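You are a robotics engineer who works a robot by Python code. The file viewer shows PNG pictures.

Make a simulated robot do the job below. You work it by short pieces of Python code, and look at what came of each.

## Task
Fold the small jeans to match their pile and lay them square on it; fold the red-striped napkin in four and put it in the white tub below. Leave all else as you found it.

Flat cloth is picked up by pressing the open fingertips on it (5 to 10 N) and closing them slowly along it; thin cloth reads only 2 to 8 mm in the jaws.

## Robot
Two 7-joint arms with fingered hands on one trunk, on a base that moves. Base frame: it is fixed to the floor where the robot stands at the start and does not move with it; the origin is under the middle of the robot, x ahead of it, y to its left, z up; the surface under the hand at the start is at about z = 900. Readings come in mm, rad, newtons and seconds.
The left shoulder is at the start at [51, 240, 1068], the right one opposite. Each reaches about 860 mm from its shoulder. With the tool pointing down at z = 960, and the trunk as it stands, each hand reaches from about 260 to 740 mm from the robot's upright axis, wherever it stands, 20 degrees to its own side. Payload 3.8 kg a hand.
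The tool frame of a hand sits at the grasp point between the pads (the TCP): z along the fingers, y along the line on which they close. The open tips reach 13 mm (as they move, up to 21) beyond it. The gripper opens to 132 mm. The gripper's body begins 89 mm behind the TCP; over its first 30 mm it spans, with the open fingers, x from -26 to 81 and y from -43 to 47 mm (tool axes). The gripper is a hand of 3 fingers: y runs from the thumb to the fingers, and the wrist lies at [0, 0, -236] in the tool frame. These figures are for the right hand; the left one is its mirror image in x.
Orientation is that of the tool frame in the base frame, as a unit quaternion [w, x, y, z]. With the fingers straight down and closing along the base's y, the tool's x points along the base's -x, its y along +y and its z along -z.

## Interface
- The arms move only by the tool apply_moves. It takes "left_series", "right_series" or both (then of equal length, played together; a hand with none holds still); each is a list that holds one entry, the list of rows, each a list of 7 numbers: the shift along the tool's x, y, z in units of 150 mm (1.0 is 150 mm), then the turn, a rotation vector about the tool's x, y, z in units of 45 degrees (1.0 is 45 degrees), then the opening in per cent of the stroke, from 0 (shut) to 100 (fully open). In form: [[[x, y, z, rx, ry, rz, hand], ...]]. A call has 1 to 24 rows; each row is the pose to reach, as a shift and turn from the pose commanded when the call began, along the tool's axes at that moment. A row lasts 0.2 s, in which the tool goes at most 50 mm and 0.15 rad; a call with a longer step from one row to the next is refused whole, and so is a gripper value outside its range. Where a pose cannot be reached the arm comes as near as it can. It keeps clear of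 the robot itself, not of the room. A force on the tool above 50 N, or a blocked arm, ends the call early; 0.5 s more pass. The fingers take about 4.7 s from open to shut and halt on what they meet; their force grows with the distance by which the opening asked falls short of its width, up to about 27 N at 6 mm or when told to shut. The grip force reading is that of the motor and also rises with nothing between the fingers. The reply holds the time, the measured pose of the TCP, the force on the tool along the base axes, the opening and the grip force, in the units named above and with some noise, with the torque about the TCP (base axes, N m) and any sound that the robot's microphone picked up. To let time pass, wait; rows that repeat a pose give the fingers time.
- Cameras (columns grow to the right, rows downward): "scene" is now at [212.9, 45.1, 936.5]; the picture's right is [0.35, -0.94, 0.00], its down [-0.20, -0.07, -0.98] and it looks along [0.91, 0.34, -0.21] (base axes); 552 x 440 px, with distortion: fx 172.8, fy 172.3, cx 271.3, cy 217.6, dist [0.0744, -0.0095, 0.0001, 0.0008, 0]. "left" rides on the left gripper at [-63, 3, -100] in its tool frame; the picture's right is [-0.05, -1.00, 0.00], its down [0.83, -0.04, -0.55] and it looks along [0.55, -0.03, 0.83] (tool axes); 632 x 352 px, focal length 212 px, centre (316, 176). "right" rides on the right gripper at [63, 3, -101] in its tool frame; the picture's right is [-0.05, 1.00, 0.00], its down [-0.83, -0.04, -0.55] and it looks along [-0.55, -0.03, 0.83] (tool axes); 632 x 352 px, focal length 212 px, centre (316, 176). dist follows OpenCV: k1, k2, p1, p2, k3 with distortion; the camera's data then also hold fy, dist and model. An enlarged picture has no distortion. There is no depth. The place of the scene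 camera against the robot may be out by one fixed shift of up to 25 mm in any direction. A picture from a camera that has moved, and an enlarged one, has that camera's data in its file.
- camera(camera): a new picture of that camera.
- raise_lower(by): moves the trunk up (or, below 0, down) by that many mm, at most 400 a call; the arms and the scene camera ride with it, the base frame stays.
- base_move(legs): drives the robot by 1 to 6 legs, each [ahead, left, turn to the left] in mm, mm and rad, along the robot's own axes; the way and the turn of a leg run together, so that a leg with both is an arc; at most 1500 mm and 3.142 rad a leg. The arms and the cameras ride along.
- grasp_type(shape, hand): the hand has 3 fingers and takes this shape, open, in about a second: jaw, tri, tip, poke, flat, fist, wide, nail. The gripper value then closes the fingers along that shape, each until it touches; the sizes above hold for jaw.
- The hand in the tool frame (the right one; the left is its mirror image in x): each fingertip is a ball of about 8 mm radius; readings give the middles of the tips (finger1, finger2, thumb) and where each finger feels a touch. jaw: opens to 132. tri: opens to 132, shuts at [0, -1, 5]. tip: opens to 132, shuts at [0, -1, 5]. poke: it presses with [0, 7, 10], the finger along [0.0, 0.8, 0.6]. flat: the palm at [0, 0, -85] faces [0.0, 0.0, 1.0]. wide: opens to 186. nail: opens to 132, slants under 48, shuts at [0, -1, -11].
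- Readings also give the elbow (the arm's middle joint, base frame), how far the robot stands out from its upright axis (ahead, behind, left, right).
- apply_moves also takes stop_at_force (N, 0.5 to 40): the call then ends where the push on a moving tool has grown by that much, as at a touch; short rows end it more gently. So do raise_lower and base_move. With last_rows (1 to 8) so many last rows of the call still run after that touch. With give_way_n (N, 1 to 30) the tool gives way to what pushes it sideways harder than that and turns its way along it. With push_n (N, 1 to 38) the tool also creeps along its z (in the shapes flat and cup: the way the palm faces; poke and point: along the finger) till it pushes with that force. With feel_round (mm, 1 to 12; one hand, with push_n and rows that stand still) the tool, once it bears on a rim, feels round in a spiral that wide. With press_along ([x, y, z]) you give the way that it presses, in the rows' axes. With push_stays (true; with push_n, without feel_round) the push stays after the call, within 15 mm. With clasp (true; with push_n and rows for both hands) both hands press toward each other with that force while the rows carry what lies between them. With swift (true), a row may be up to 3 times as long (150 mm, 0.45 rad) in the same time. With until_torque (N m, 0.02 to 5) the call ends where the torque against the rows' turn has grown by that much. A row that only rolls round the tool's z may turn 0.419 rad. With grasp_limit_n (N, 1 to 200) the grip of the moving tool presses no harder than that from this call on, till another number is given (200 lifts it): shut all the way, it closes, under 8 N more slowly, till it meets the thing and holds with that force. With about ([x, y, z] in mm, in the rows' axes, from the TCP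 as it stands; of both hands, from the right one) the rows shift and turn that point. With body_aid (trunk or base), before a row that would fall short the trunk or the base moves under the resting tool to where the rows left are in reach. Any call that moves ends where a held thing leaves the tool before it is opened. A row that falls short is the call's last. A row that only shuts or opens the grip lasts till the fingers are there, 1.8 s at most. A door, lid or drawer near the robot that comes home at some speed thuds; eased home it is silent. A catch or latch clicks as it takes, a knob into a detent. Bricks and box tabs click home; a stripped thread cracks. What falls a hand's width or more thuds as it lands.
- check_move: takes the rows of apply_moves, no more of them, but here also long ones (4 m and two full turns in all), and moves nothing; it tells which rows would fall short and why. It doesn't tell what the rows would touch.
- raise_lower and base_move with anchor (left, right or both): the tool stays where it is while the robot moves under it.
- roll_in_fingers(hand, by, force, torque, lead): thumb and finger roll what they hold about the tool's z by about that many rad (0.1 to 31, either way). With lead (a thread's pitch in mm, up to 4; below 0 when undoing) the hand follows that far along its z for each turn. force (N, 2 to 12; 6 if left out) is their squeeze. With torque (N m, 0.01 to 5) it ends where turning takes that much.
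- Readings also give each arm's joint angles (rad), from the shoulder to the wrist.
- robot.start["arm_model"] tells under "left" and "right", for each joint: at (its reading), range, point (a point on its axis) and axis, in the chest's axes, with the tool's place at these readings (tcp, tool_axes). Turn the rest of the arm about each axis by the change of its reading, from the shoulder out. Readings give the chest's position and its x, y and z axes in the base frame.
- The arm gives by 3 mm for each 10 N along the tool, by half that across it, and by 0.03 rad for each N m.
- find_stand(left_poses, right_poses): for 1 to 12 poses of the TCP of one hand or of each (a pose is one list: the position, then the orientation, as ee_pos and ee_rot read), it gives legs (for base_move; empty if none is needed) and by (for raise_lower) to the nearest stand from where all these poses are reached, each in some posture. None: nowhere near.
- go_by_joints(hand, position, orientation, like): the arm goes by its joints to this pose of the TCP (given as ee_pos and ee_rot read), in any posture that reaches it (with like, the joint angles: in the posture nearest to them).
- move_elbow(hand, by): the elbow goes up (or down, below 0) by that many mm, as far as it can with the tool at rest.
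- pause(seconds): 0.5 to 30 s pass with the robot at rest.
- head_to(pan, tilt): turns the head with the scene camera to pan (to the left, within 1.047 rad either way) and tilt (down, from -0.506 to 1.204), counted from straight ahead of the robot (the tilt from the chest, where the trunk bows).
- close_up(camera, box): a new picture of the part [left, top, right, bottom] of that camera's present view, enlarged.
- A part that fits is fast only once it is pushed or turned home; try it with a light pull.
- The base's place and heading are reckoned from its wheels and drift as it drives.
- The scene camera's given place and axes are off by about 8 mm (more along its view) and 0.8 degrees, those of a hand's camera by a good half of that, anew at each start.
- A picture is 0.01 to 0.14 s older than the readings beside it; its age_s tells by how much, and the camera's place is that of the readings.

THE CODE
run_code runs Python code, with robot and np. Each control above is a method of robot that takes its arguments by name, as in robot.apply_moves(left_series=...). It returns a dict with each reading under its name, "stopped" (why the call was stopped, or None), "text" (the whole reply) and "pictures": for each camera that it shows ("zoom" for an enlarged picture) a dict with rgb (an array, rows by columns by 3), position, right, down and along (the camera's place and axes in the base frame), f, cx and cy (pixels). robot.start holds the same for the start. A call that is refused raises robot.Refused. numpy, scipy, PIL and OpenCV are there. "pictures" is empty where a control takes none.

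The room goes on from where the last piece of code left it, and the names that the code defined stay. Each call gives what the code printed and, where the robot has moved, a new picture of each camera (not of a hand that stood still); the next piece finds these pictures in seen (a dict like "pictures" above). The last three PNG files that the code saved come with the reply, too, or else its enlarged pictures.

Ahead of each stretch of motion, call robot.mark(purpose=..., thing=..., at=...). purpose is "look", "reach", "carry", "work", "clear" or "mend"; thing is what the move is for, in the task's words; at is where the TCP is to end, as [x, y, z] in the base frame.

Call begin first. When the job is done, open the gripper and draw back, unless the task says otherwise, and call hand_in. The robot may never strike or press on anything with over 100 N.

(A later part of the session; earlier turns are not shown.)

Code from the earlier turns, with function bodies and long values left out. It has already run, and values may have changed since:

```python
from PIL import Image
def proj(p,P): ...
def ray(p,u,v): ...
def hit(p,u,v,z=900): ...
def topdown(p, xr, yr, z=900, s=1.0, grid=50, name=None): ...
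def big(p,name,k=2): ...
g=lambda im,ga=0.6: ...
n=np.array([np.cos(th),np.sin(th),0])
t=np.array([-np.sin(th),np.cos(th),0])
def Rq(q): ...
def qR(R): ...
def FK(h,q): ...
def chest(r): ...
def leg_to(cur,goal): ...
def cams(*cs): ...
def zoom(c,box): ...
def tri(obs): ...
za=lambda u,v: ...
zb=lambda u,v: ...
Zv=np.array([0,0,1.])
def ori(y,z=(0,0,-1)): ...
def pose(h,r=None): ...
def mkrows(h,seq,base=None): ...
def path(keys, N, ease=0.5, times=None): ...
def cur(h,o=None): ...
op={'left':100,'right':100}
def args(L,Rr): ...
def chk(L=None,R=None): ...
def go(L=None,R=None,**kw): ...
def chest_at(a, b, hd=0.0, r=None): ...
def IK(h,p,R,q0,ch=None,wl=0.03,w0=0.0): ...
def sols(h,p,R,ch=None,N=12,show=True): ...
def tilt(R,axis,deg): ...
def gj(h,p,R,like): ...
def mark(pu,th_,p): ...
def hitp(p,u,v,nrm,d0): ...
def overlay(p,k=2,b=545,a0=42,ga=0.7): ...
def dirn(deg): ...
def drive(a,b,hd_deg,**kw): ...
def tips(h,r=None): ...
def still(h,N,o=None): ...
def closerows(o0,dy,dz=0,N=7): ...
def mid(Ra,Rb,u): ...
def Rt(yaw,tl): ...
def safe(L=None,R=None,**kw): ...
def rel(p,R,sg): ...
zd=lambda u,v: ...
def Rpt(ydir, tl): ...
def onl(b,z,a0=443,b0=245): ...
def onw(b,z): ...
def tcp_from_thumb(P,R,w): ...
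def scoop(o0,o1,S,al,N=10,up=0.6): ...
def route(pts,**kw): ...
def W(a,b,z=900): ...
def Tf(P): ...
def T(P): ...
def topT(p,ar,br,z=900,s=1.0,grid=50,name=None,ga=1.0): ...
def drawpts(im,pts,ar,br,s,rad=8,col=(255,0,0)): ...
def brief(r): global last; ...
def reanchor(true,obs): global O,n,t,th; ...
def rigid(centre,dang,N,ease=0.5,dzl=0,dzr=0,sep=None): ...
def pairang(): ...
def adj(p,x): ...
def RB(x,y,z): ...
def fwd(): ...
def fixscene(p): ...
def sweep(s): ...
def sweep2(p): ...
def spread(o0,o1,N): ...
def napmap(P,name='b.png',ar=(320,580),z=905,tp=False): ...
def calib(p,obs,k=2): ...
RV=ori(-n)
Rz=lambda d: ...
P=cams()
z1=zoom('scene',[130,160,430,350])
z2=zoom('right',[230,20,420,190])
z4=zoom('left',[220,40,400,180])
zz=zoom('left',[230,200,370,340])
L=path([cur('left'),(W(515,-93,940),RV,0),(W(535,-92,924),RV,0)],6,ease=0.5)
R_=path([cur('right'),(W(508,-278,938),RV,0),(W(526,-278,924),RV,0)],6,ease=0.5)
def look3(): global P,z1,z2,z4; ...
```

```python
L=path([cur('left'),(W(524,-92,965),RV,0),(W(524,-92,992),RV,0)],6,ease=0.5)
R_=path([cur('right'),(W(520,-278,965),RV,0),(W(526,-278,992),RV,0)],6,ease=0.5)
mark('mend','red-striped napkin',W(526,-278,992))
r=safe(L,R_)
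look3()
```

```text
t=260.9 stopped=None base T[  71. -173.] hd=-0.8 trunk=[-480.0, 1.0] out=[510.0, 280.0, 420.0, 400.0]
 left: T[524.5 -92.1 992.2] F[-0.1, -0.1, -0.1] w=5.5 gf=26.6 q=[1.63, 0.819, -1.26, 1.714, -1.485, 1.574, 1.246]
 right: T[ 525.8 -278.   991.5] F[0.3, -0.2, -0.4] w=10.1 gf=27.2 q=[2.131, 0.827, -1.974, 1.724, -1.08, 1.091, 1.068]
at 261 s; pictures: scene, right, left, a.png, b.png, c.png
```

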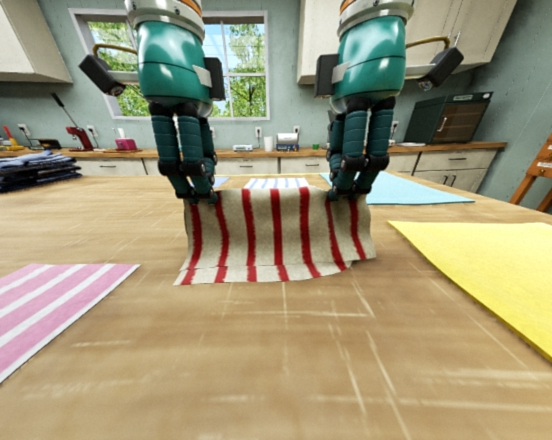

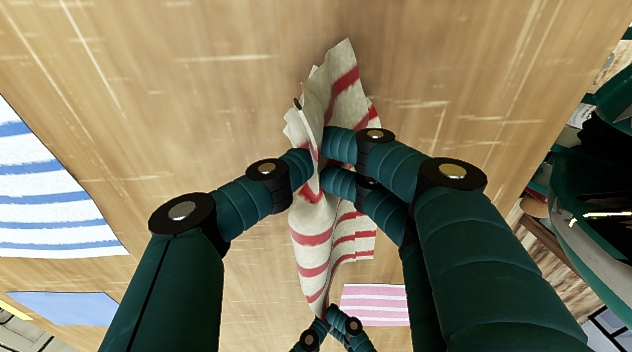

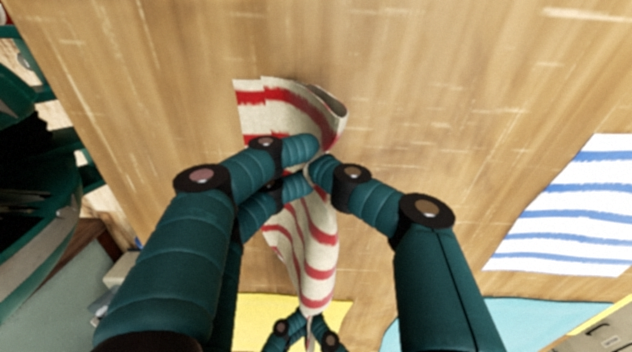

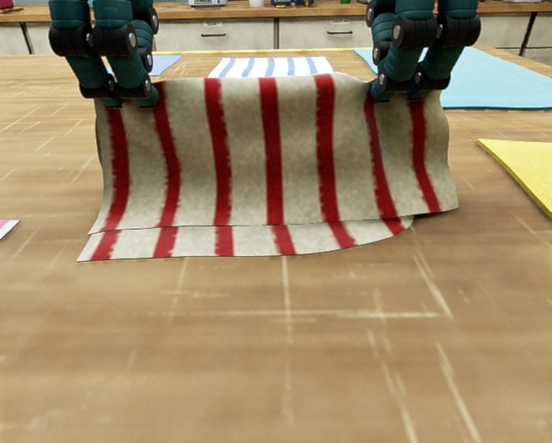

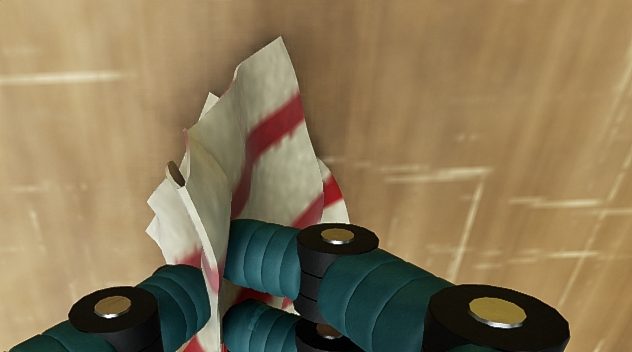

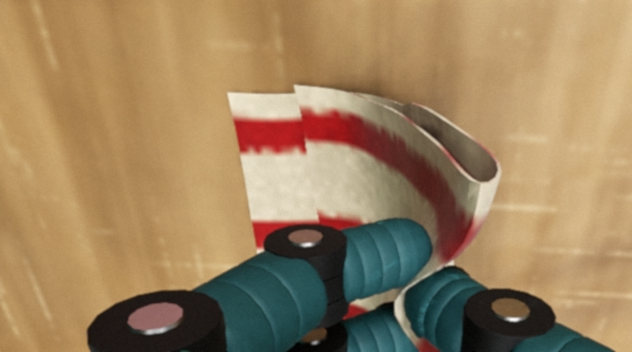

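```python
for nm,z_,uv in [('L low',z4,(228,93)),('L top',z4,(295,85)),('R top',z2,(280,37)),('R low',z2,(210,93))]:
    print(nm,[np.round(Tf(hit(z_,*uv,z)),0) for z in(901,910,925)])
zz=zoom('scene',[300,170,400,290]); Image.fromarray(g(zz['rgb'],0.8)).save('a.png')
zz=zoom('right',[250,50,370,170]); big(zz,'b.png',2)
zz=zoom('right',[260,150,380,270]); big(zz,'c.png',2)
```

```text
L low [array([453., -65., 901.]), array([456., -64., 910.]), array([461., -61., 925.])]
L top [array([477., -62., 901.]), array([479., -60., 910.]), array([482., -58., 925.])]
R top [array([ 499., -337.,  901.]), array([ 500., -338.,  910.]), array([ 502., -338.,  925.])]
R low [array([ 526., -320.,  901.]), array([ 526., -321.,  910.]), array([ 525., -323.,  925.])]
at 261 s; pictures: a.png, b.png, c.png
```

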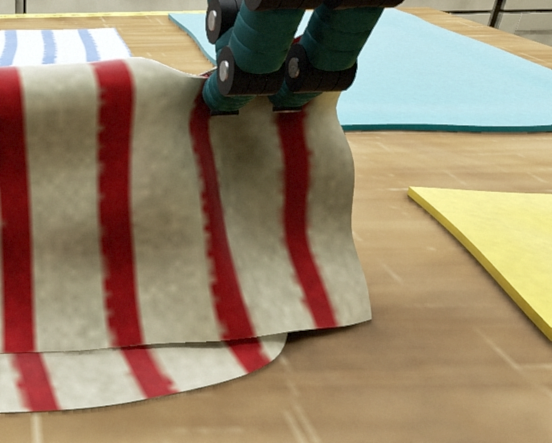

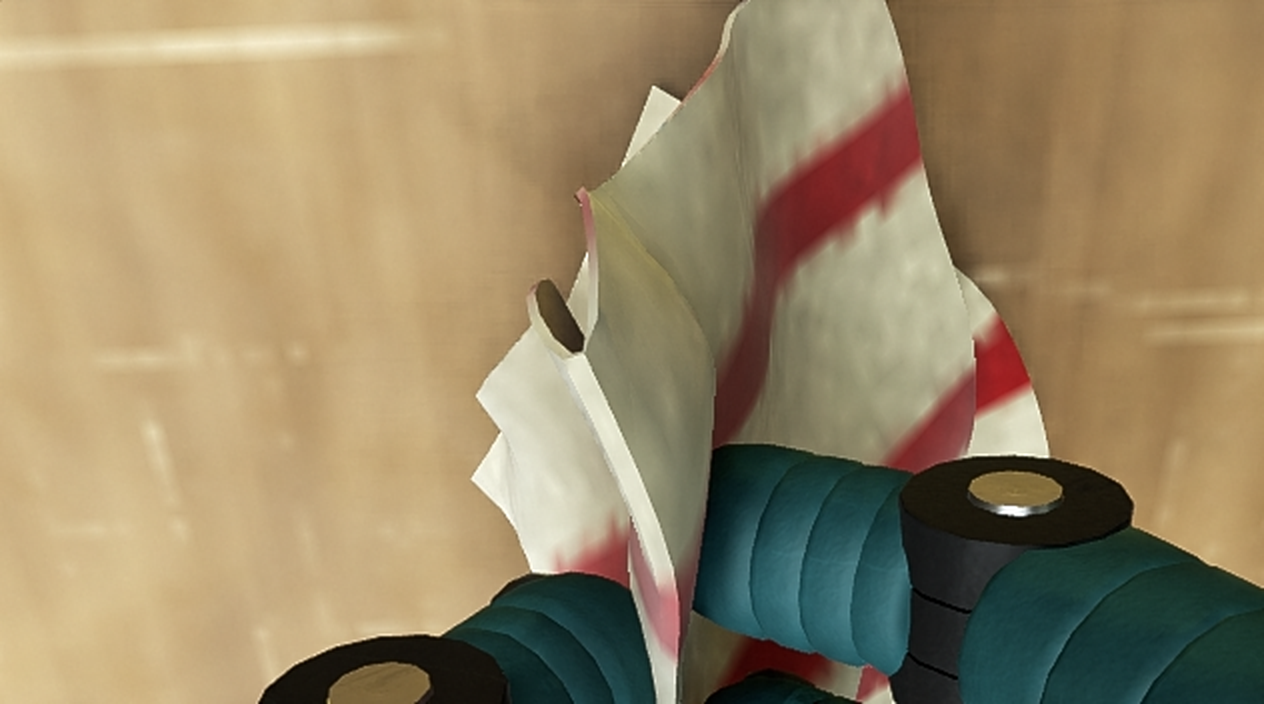

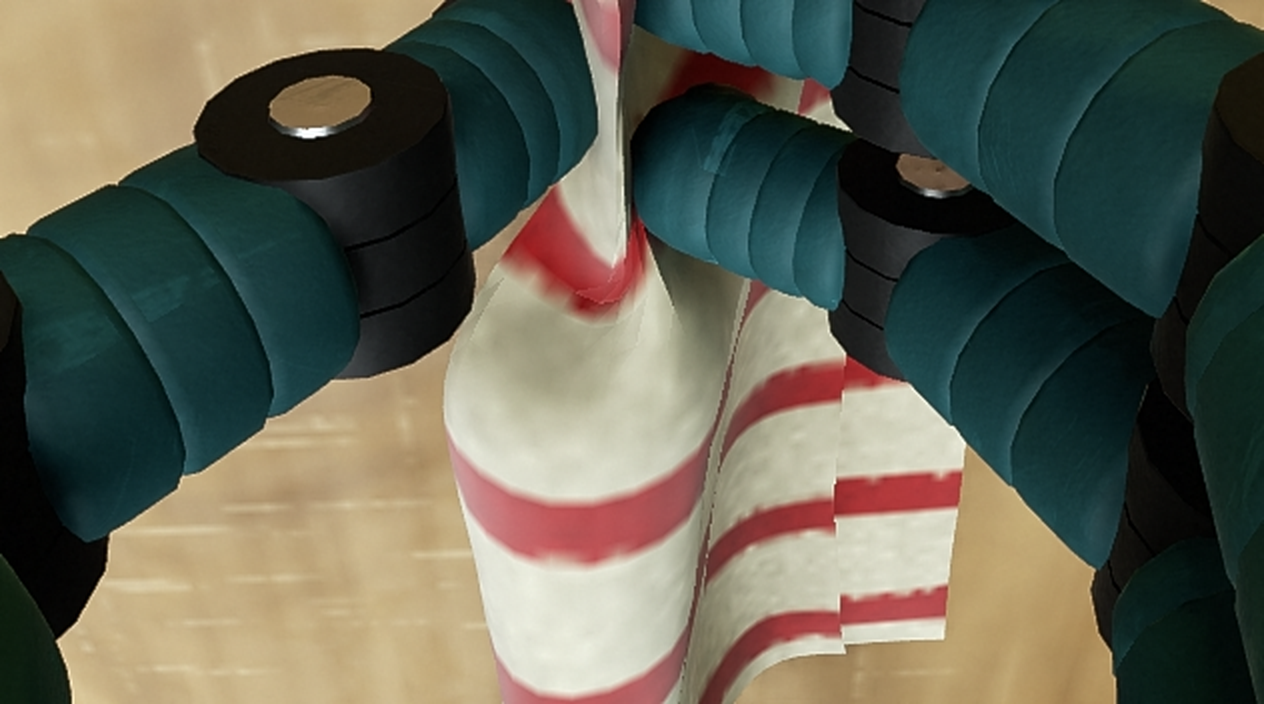

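```python
print('blue corner',np.round(Tf(hit(P['right'],128,255,901))),np.round(Tf(hit(P['left'],482,269,901))),'turq',np.round(Tf(hit(P['left'],390,322,901))))
L=path([cur('left'),(W(540,-92,980),RV,0),(W(572,-91,970),RV,0)],6,ease=0.4)
R_=path([cur('right'),(W(544,-278,977),RV,0),(W(588,-275,968),RV,0)],6,ease=0.4)
mark('work','red-striped napkin',W(588,-275,968))
r=safe(L,R_)
look3()
```

```text
blue corner [809. -90. 901.] [ 790. -314.  901.] turq [ 695. -501.  901.]
t=262.7 stopped=None base T[  71. -173.] hd=-0.8 trunk=[-480.0, 1.0] out=[570.0, 280.0, 400.0, 380.0]
 left: T[571.9 -91.1 970.1] F[-0.3, 0.1, -0.1] w=4.3 gf=27.0 q=[1.611, 0.742, -1.286, 1.497, -1.524, 1.552, 1.096]
 right: T[ 588.2 -275.   968.1] F[0.4, -0.4, -0.5] w=10.1 gf=26.7 q=[2.009, 0.714, -1.943, 1.421, -1.054, 1.145, 0.895]
at 263 s; pictures: scene, right, left, a.png, b.png, c.png
```

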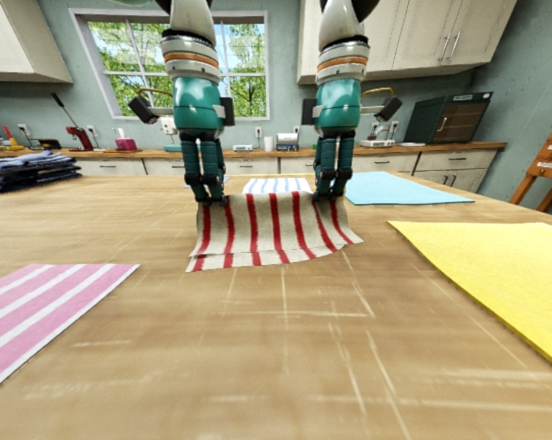

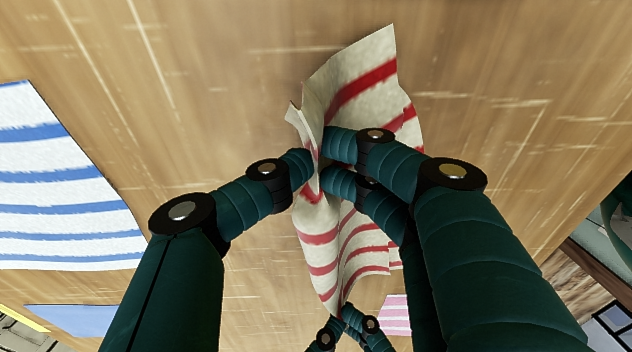

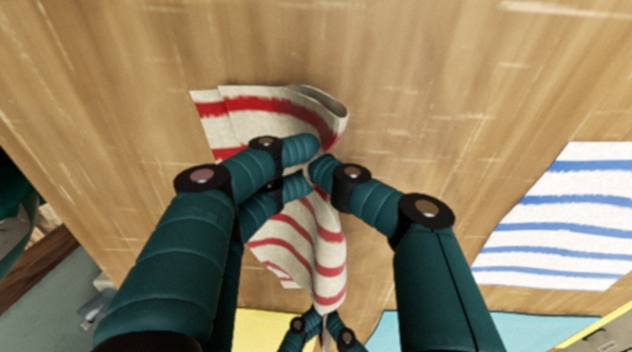

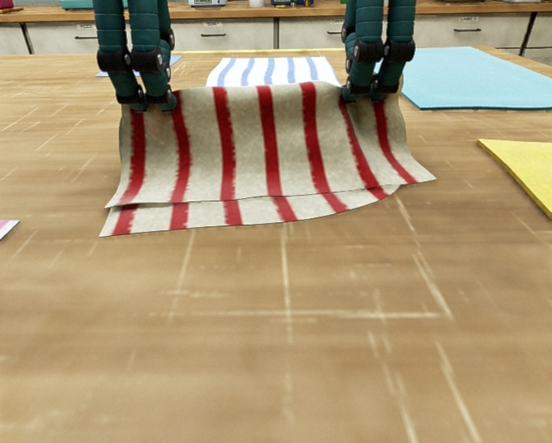

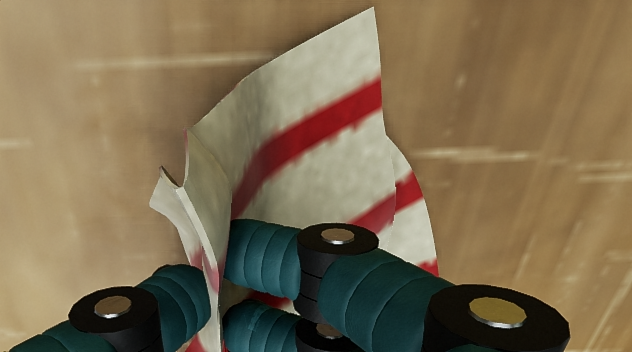

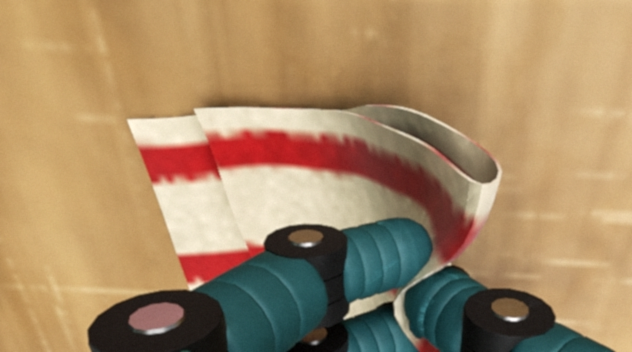

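```python
L=path([cur('left'),(W(596,-90,944),RV,0),(W(612,-90,923),RV,0)],6,ease=0.5)
R_=path([cur('right'),(W(614,-274,944),RV,0),(W(631,-274,923),RV,0)],6,ease=0.5)
mark('work','red-striped napkin',W(631,-274,923))
r=safe(L,R_)
if r and not r['stopped']:
    pl=pose('left')[0]; pr=pose('right')[0]
    L=path([cur('left'),(pl+4*n+2*Zv,RV,10),(pl+8*n+12*Zv,RV,20),(pl+4*n+70*Zv,RV,26)],9,ease=0,times=[0,3,5.5,9])
    R_=path([cur('right'),(pr+4*n+2*Zv,RV,10),(pr+8*n+12*Zv,RV,20),(pr+0*n+70*Zv,RV,26)],9,ease=0,times=[0,3,5.5,9])
    mark('clear','red-striped napkin',pr+70*Zv)
    r=safe(L,R_)
P=cams()
z1=zoom('scene',[170,185,400,300]); Image.fromarray(g(z1['rgb'],0.9)).save('a.png')
napmap(P,'b.png',ar=(440,700),z=905)
```

```text
t=264.3 stopped=None base T[  71. -173.] hd=-0.8 trunk=[-480.0, 1.0] out=[610.0, 280.0, 380.0, 350.0]
 left: T[611.4 -90.  923.3] F[-0.1, -0.1, 0.3] w=4.3 gf=27.2 q=[1.564, 0.642, -1.323, 1.278, -1.574, 1.489, 0.958]
 right: T[ 630.5 -273.9  923.4] F[0.1, -0.4, 0.1] w=10.1 gf=27.4 q=[1.885, 0.592, -1.93, 1.159, -1.058, 1.154, 0.77]
t=266.5 stopped=None base T[  71. -173.] hd=-0.8 trunk=[-480.0, 1.0] out=[620.0, 280.0, 380.0, 350.0]
 left: T[615.5 -89.6 992.5] F[-0.1, 0.2, -0.1] w=33.9 gf=0.1 q=[1.663, 0.67, -1.276, 1.262, -1.508, 1.593, 0.944]
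 right: T[ 630.6 -273.8  993.1] F[0.2, -0.5, 0.2] w=34.7 gf=0.0 q=[2.002, 0.628, -1.923, 1.162, -0.991, 1.262, 0.75]
at 266 s; pictures: scene, right, left, a.png, b.png
```

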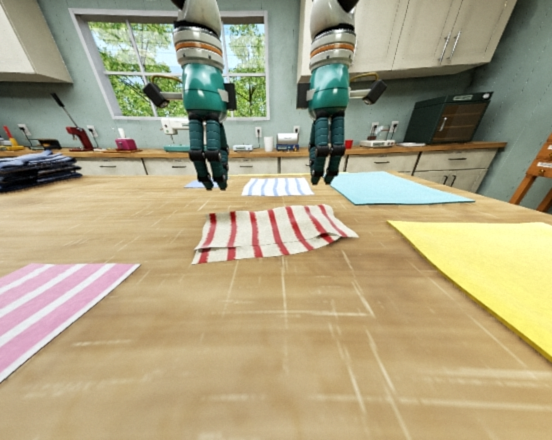

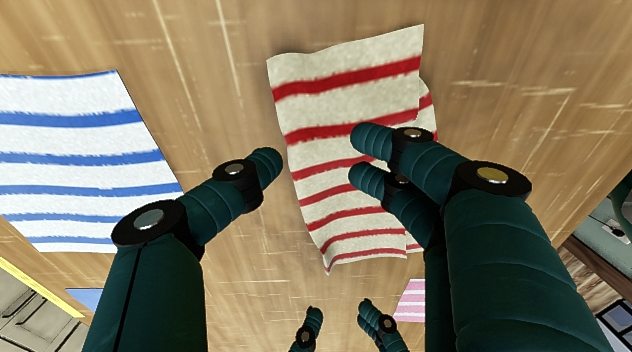

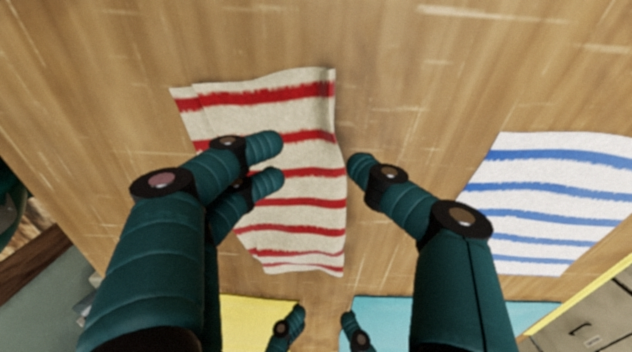

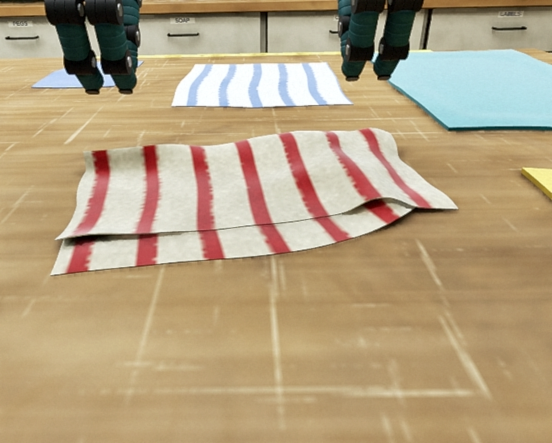

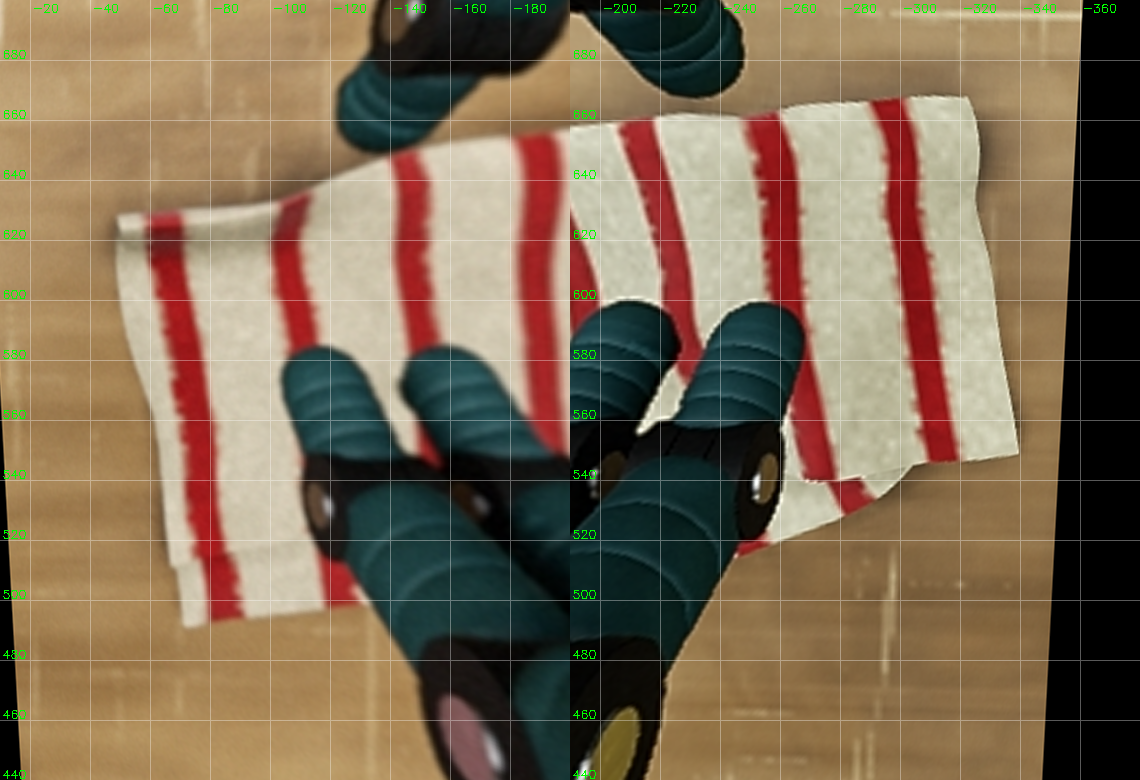

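```python
zz=zoom('scene',[300,195,370,260]); big(zz,'a.png',2)
zz=zoom('right',[255,10,455,150]); big(zz,'b.png',2)
zz=zoom('left',[220,170,380,290]); big(zz,'c.png',2)
```

```text
at 266 s; pictures: a.png, b.png, c.png
```

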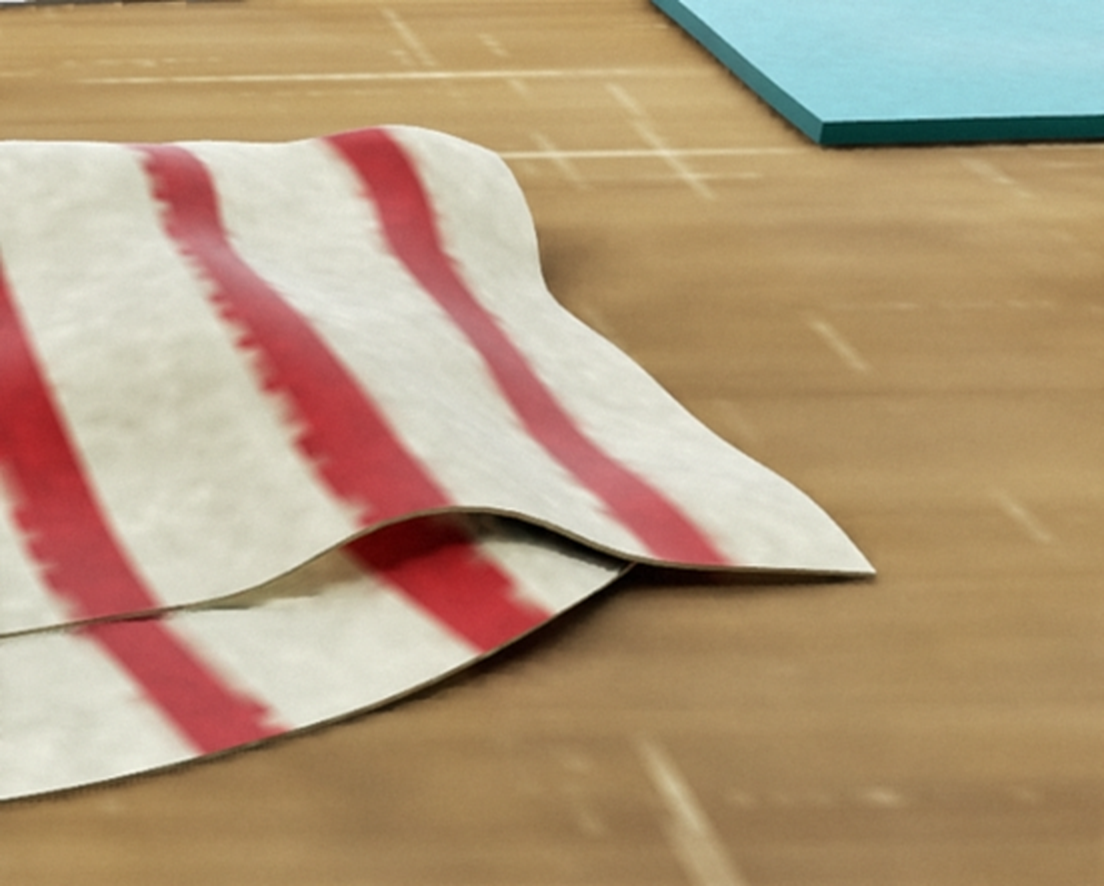

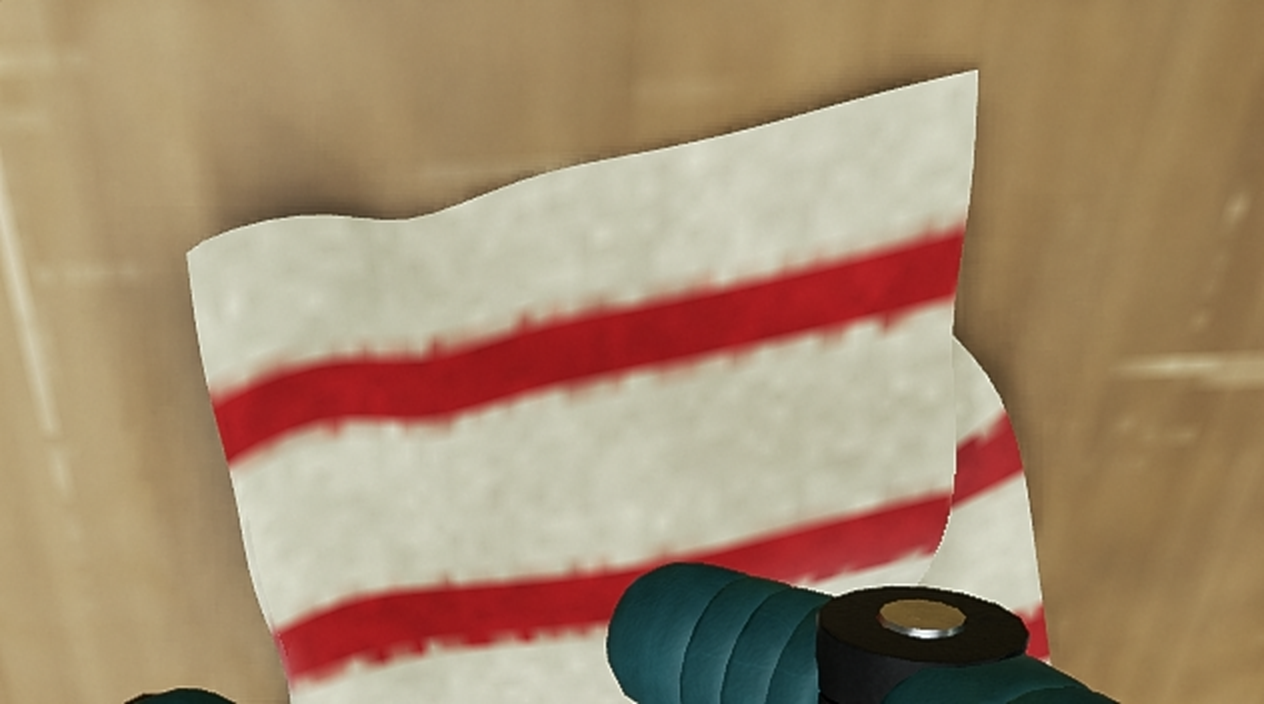

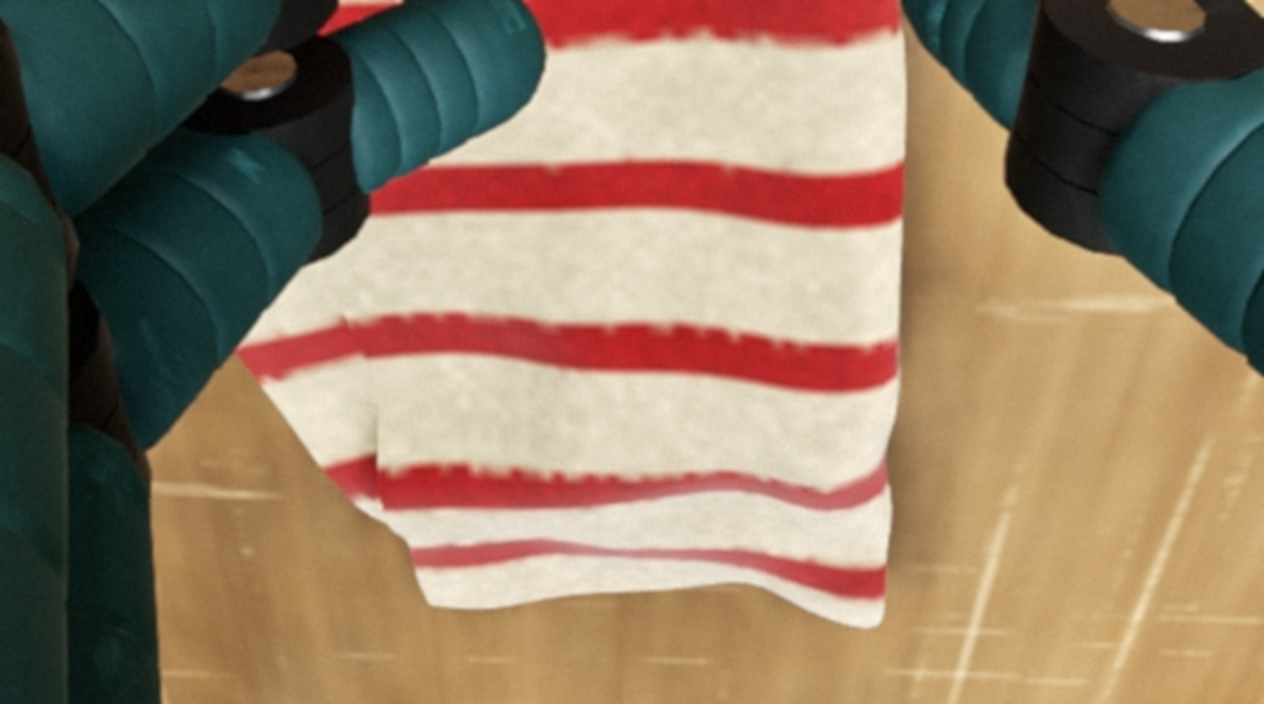

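```python
print(last['right_fingertips'],last['left_fingertips'])
a=np.radians(7.7); U=-np.sin(a)*n+np.cos(a)*t   # toward the napkin's left
RP=Rpt(U,-0.4)
C2=W(588,-195,0)
R_=path([cur('right'),(C2+985*Zv+8*n-15*t,mid(RV,RP,0.7),30),(C2+952*Zv,RP,30)],14,ease=0.4,times=[0,7,10])
L=path([cur('left'),(W(520,0,1030),RV,26),(W(345,125,1030),RV,26)],14,ease=0.5)
chk(L,R_)
mark('reach','red-striped napkin',C2+919*Zv)
r=safe(L,R_)
P=cams()
im=topT(P['right'],(470,690),(-350,-30),z=906,s=3,grid=20)
Image.fromarray(drawpts(im,tips('right'),(470,690),(-350,-30),3,col=(0,0,255))).save('b.png')
z1=zoom('scene',[170,165,400,300]); Image.fromarray(g(z1['rgb'],0.9)).save('a.png')
print(last['right_fingertips'])
```

```text
[[12.2, 24.6, 4.4], [-11.8, 25.2, 5.3], [-0.1, -27.4, 4.4]] [[-12.2, 25.0, 4.9], [11.6, 25.2, 5.1], [0.1, -25.6, 4.5]]
every row is in reach
left fingertips at the last pose, as now bent (base frame): [[208.0, 261.0, 1024.0], [218.0, 239.0, 1024.0], [259.0, 271.0, 1026.0]]
right fingertips at the last pose, as now bent (base frame): [[567.0, 88.0, 947.0], [587.0, 101.0, 947.0], [605.0, 51.0, 948.0]]
t=269.7 stopped=None base T[  71. -173.] hd=-0.8 trunk=[-480.0, 1.0] out=[560.0, 280.0, 610.0, 300.0]
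 left: T[ 344.9  124.4 1029.8] F[0.1, 0.0, -0.1] w=33.9 gf=0.1 q=[1.433, 1.803, -1.087, 2.473, -1.255, 1.461, 1.028]
 right: T[ 587.3 -194.6  952.6] F[0.2, -0.3, -0.2] w=38.6 gf=0.1 q=[2.122, 0.433, -2.133, 1.262, -0.799, 1.04, 2.302]
[[12.1, 28.2, 5.3], [-12.6, 27.6, 6.8], [-0.5, -28.1, 4.1]]
at 270 s; pictures: scene, right, left, b.png, a.png
```

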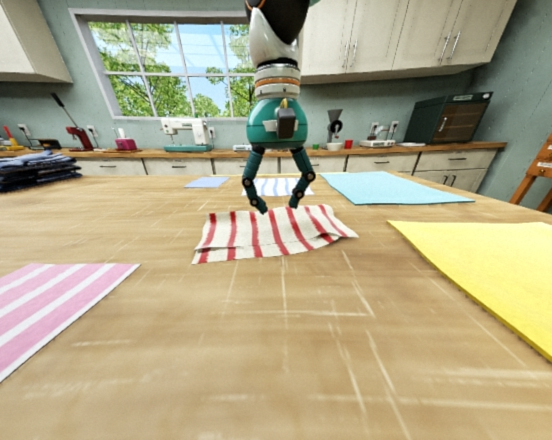

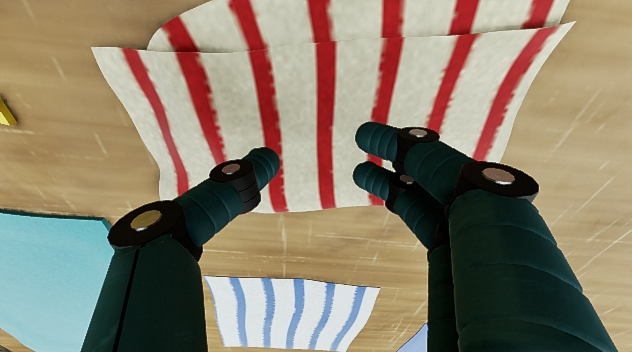

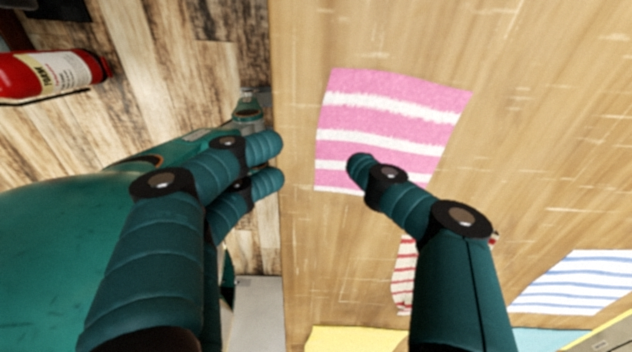

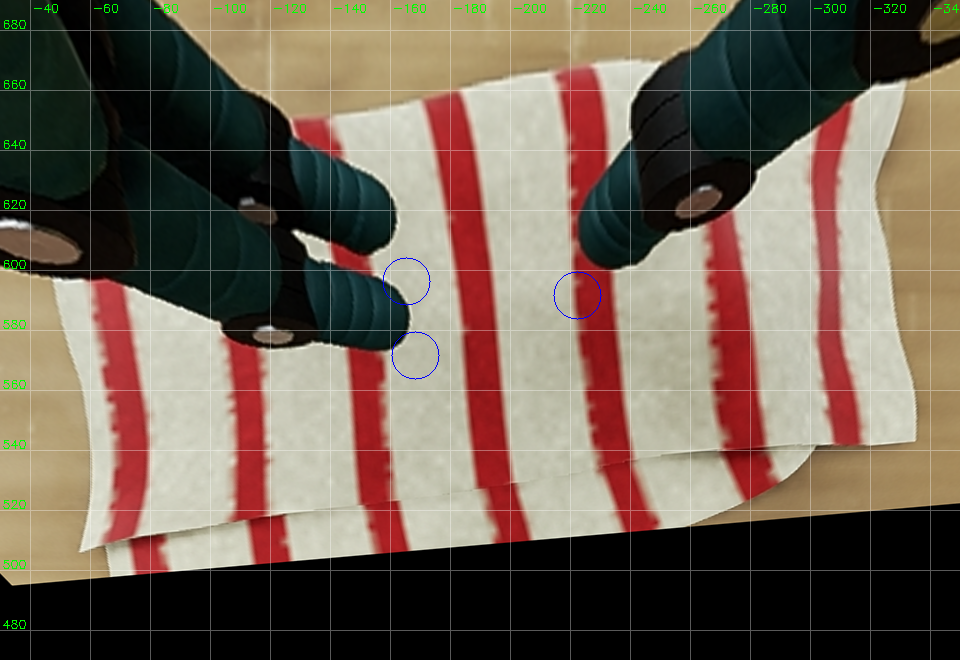

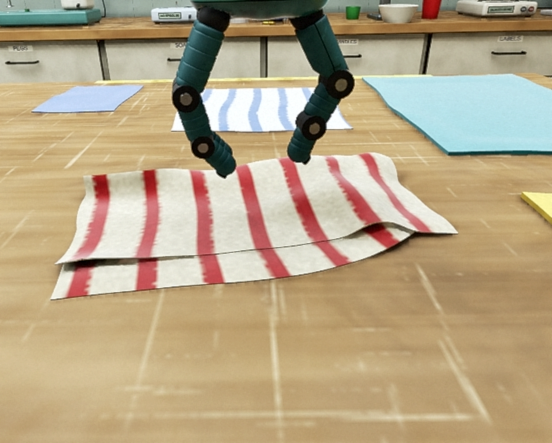

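```python
RP=Rpt(U,0.0)
R_=path([cur('right'),(C2+920*Zv,RP,30)],4,ease=0.6)
r=safe(None,R_)
r=robot.apply_moves(right_series=[still('right',4)],push_n=8); brief(r)
print([l for l in r['text'].split('\n') if l.startswith('right_') and ('touch' in l or 'tips' in l or 'moment' in l)])
P=cams('scene','right')
z1=zoom('scene',[220,185,330,270]); Image.fromarray(g(z1['rgb'],0.9)).save('a.png')
```

```text
t=271.0 stopped=None base T[  71. -173.] hd=-0.8 trunk=[-480.0, 1.0] out=[570.0, 280.0, 610.0, 300.0]
 left: T[ 345.3  124.3 1029.3] F[-0.1, 0.2, 0.0] w=33.9 gf=0.1 q=[1.433, 1.799, -1.089, 2.473, -1.255, 1.461, 1.03]
 right: T[ 588.3 -195.4  919.6] F[0.1, -0.3, -0.1] w=38.6 gf=0.0 q=[2.068, 0.41, -2.15, 1.253, -0.82, 0.984, 2.306]
t=272.1 stopped=None base T[  71. -173.] hd=-0.8 trunk=[-480.0, 1.0] out=[570.0, 280.0, 610.0, 300.0]
 left: T[ 344.9  124.3 1028.9] F[0.0, 0.1, -0.1] w=33.9 gf=0.1 q=[1.431, 1.798, -1.091, 2.471, -1.257, 1.461, 1.03]
 right: T[ 588.6 -194.9  914.8] F[-1.1, -2.1, 9.9] w=39.8 gf=0.2 q=[2.056, 0.405, -2.15, 1.246, -0.824, 0.976, 2.306]
['right_moment: [0.02, 0.0, 0.01]', 'right_fingertips: [[11.5, 26.8, 5.4], [-12.8, 26.8, 5.6], [0.6, -28.4, 4.4]]']
at 272 s; pictures: scene, right, a.png
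```

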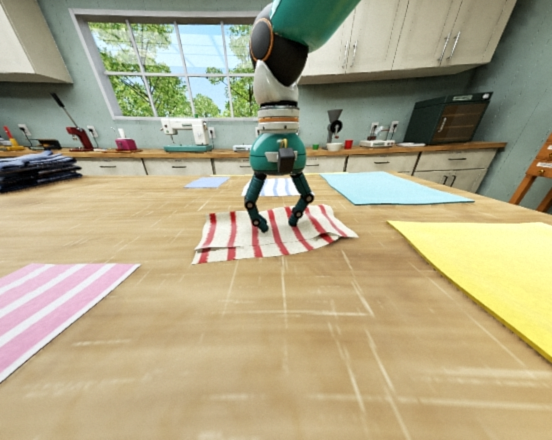

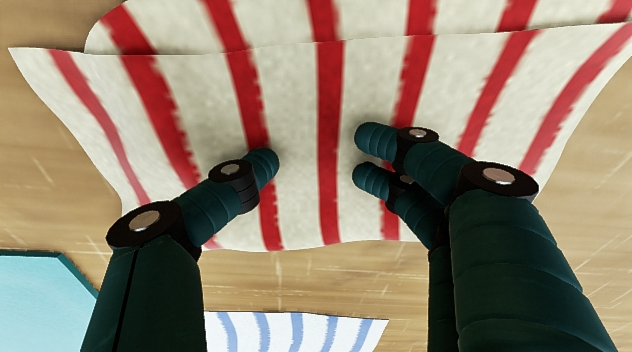

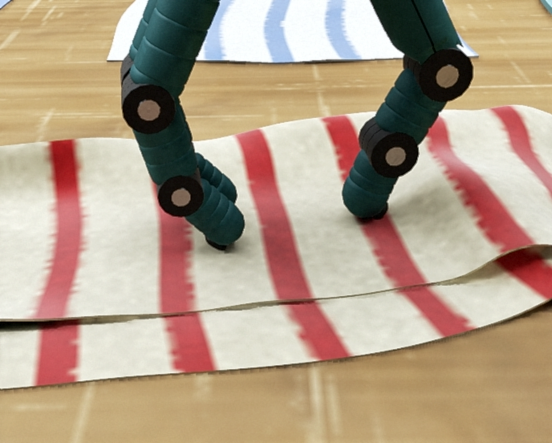

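```python
mark('work','red-striped napkin',C2+915*Zv)
r=robot.apply_moves(right_series=[closerows(30,0,2.0,N=10)],push_n=8); op['right']=0; brief(r)
print([l for l in r['text'].split('\n') if l.startswith('right_') and ('touch' in l or 'tips' in l or 'moment' in l)])
P=cams('scene','right')
z1=zoom('scene',[190,185,370,290]); big(z1,'a.png',2); big(P['right'],'b.png',2)
```

```text
t=275.8 stopped=None base T[  71. -173.] hd=-0.8 trunk=[-480.0, 1.0] out=[570.0, 280.0, 610.0, 300.0]
 left: T[ 345.   124.5 1029.6] F[0.0, 0.1, 0.0] w=33.9 gf=0.1 q=[1.433, 1.799, -1.089, 2.471, -1.257, 1.461, 1.03]
 right: T[ 588.8 -194.1  912.1] F[-0.6, 0.1, 8.2] w=5.5 gf=27.0 q=[2.053, 0.401, -2.152, 1.244, -0.826, 0.972, 2.307]
['right_moment: [0.04, 0.09, 0.0]', 'right_fingertips: [[12.8, 6.2, 3.6], [-12.3, 6.3, 2.5], [-0.2, -5.0, 0.1]]']
at 276 s; pictures: scene, right, a.png, b.png
```

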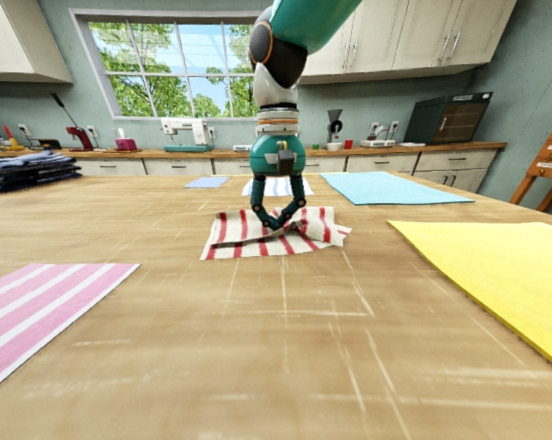

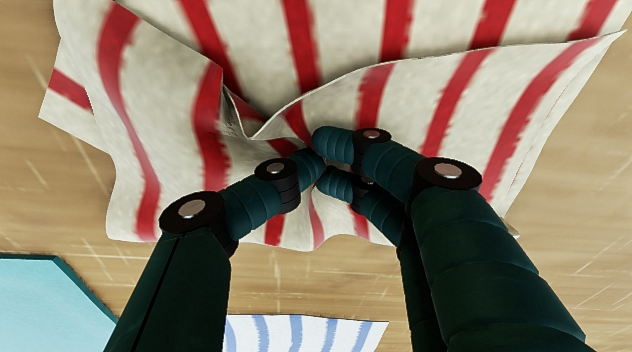

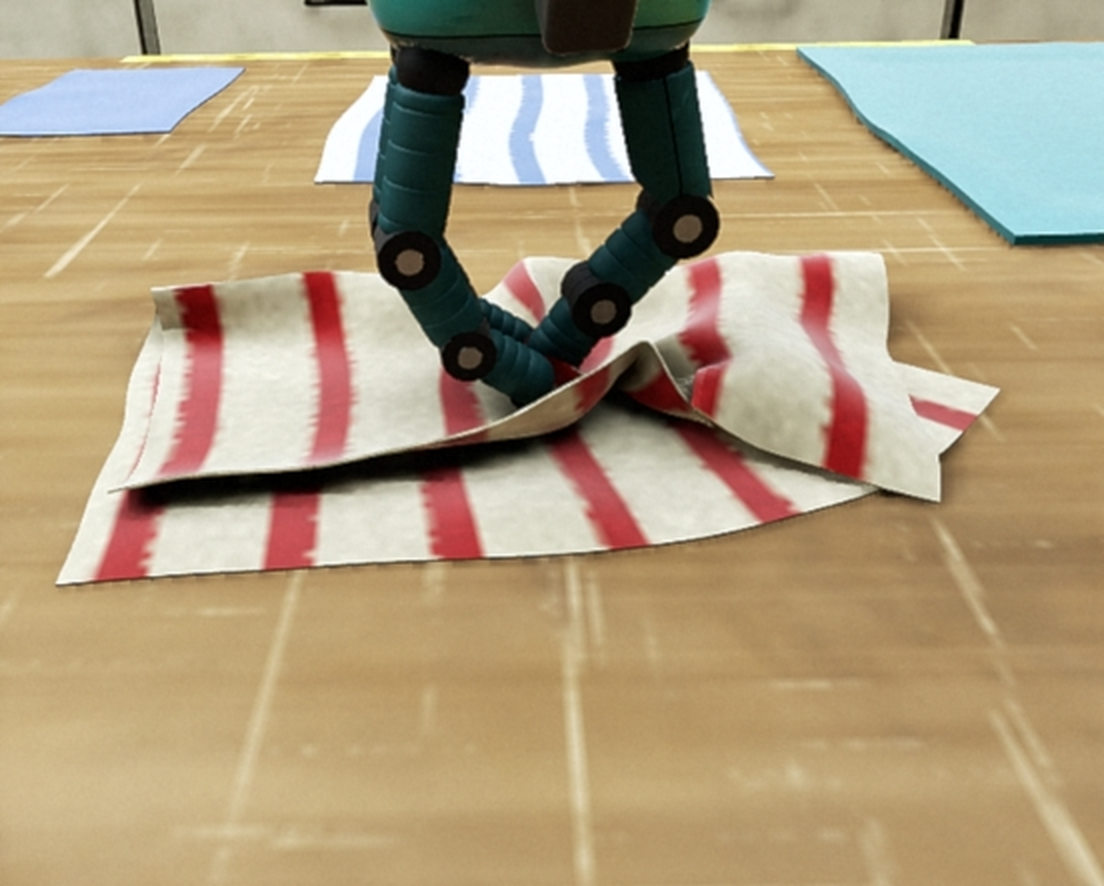

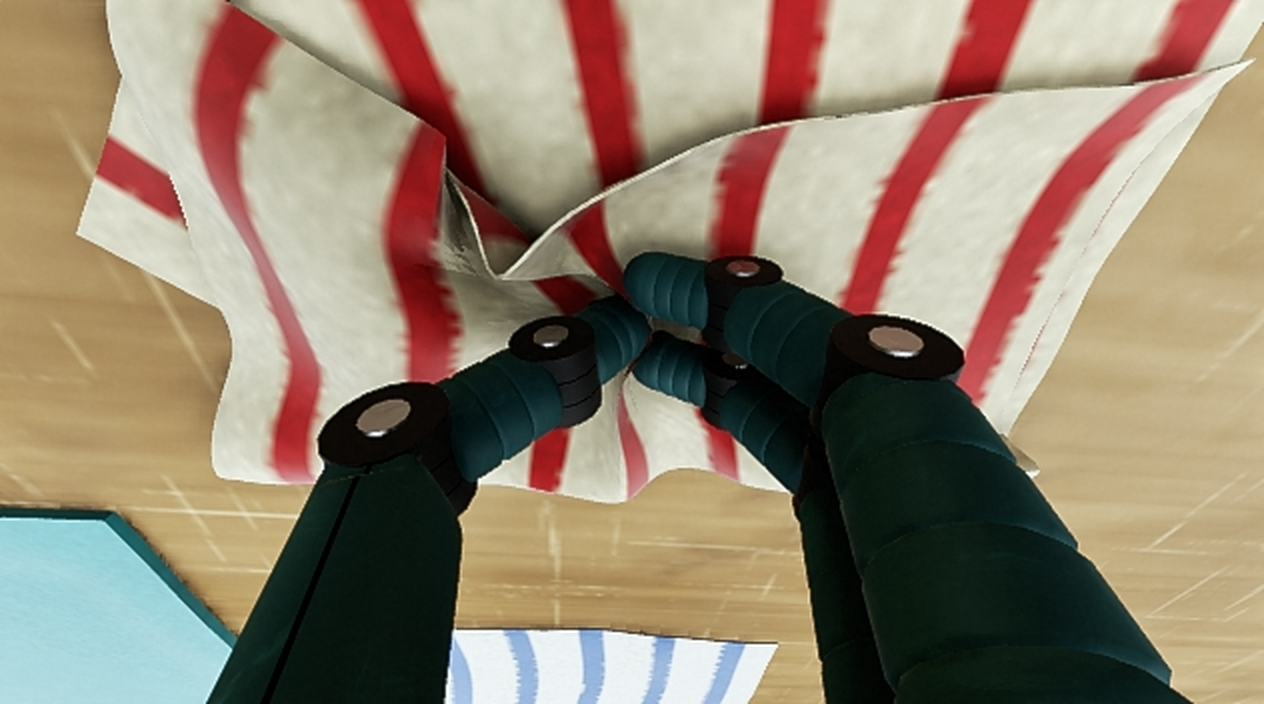

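```python
im=topT(P['right'],(480,700),(-370,-30),z=903,s=3,grid=20); Image.fromarray(im).save('b.png')
zz=zoom('right',[20,0,240,250]); big(zz,'c.png',2)
zz=zoom('scene',[290,195,365,260]); big(zz,'a.png',2)
for nm,uv in [('low corner',(39,117)),('low edge',(53,60)),('low side',(108,153))]: print(nm,np.round(Tf(hit(P['right'],*uv,902))))
```

```text
low corner [ 575. -342.  902.]
low edge [ 547. -319.  902.]
low side [ 595. -316.  902.]
at 276 s; pictures: b.png, c.png, a.png
```

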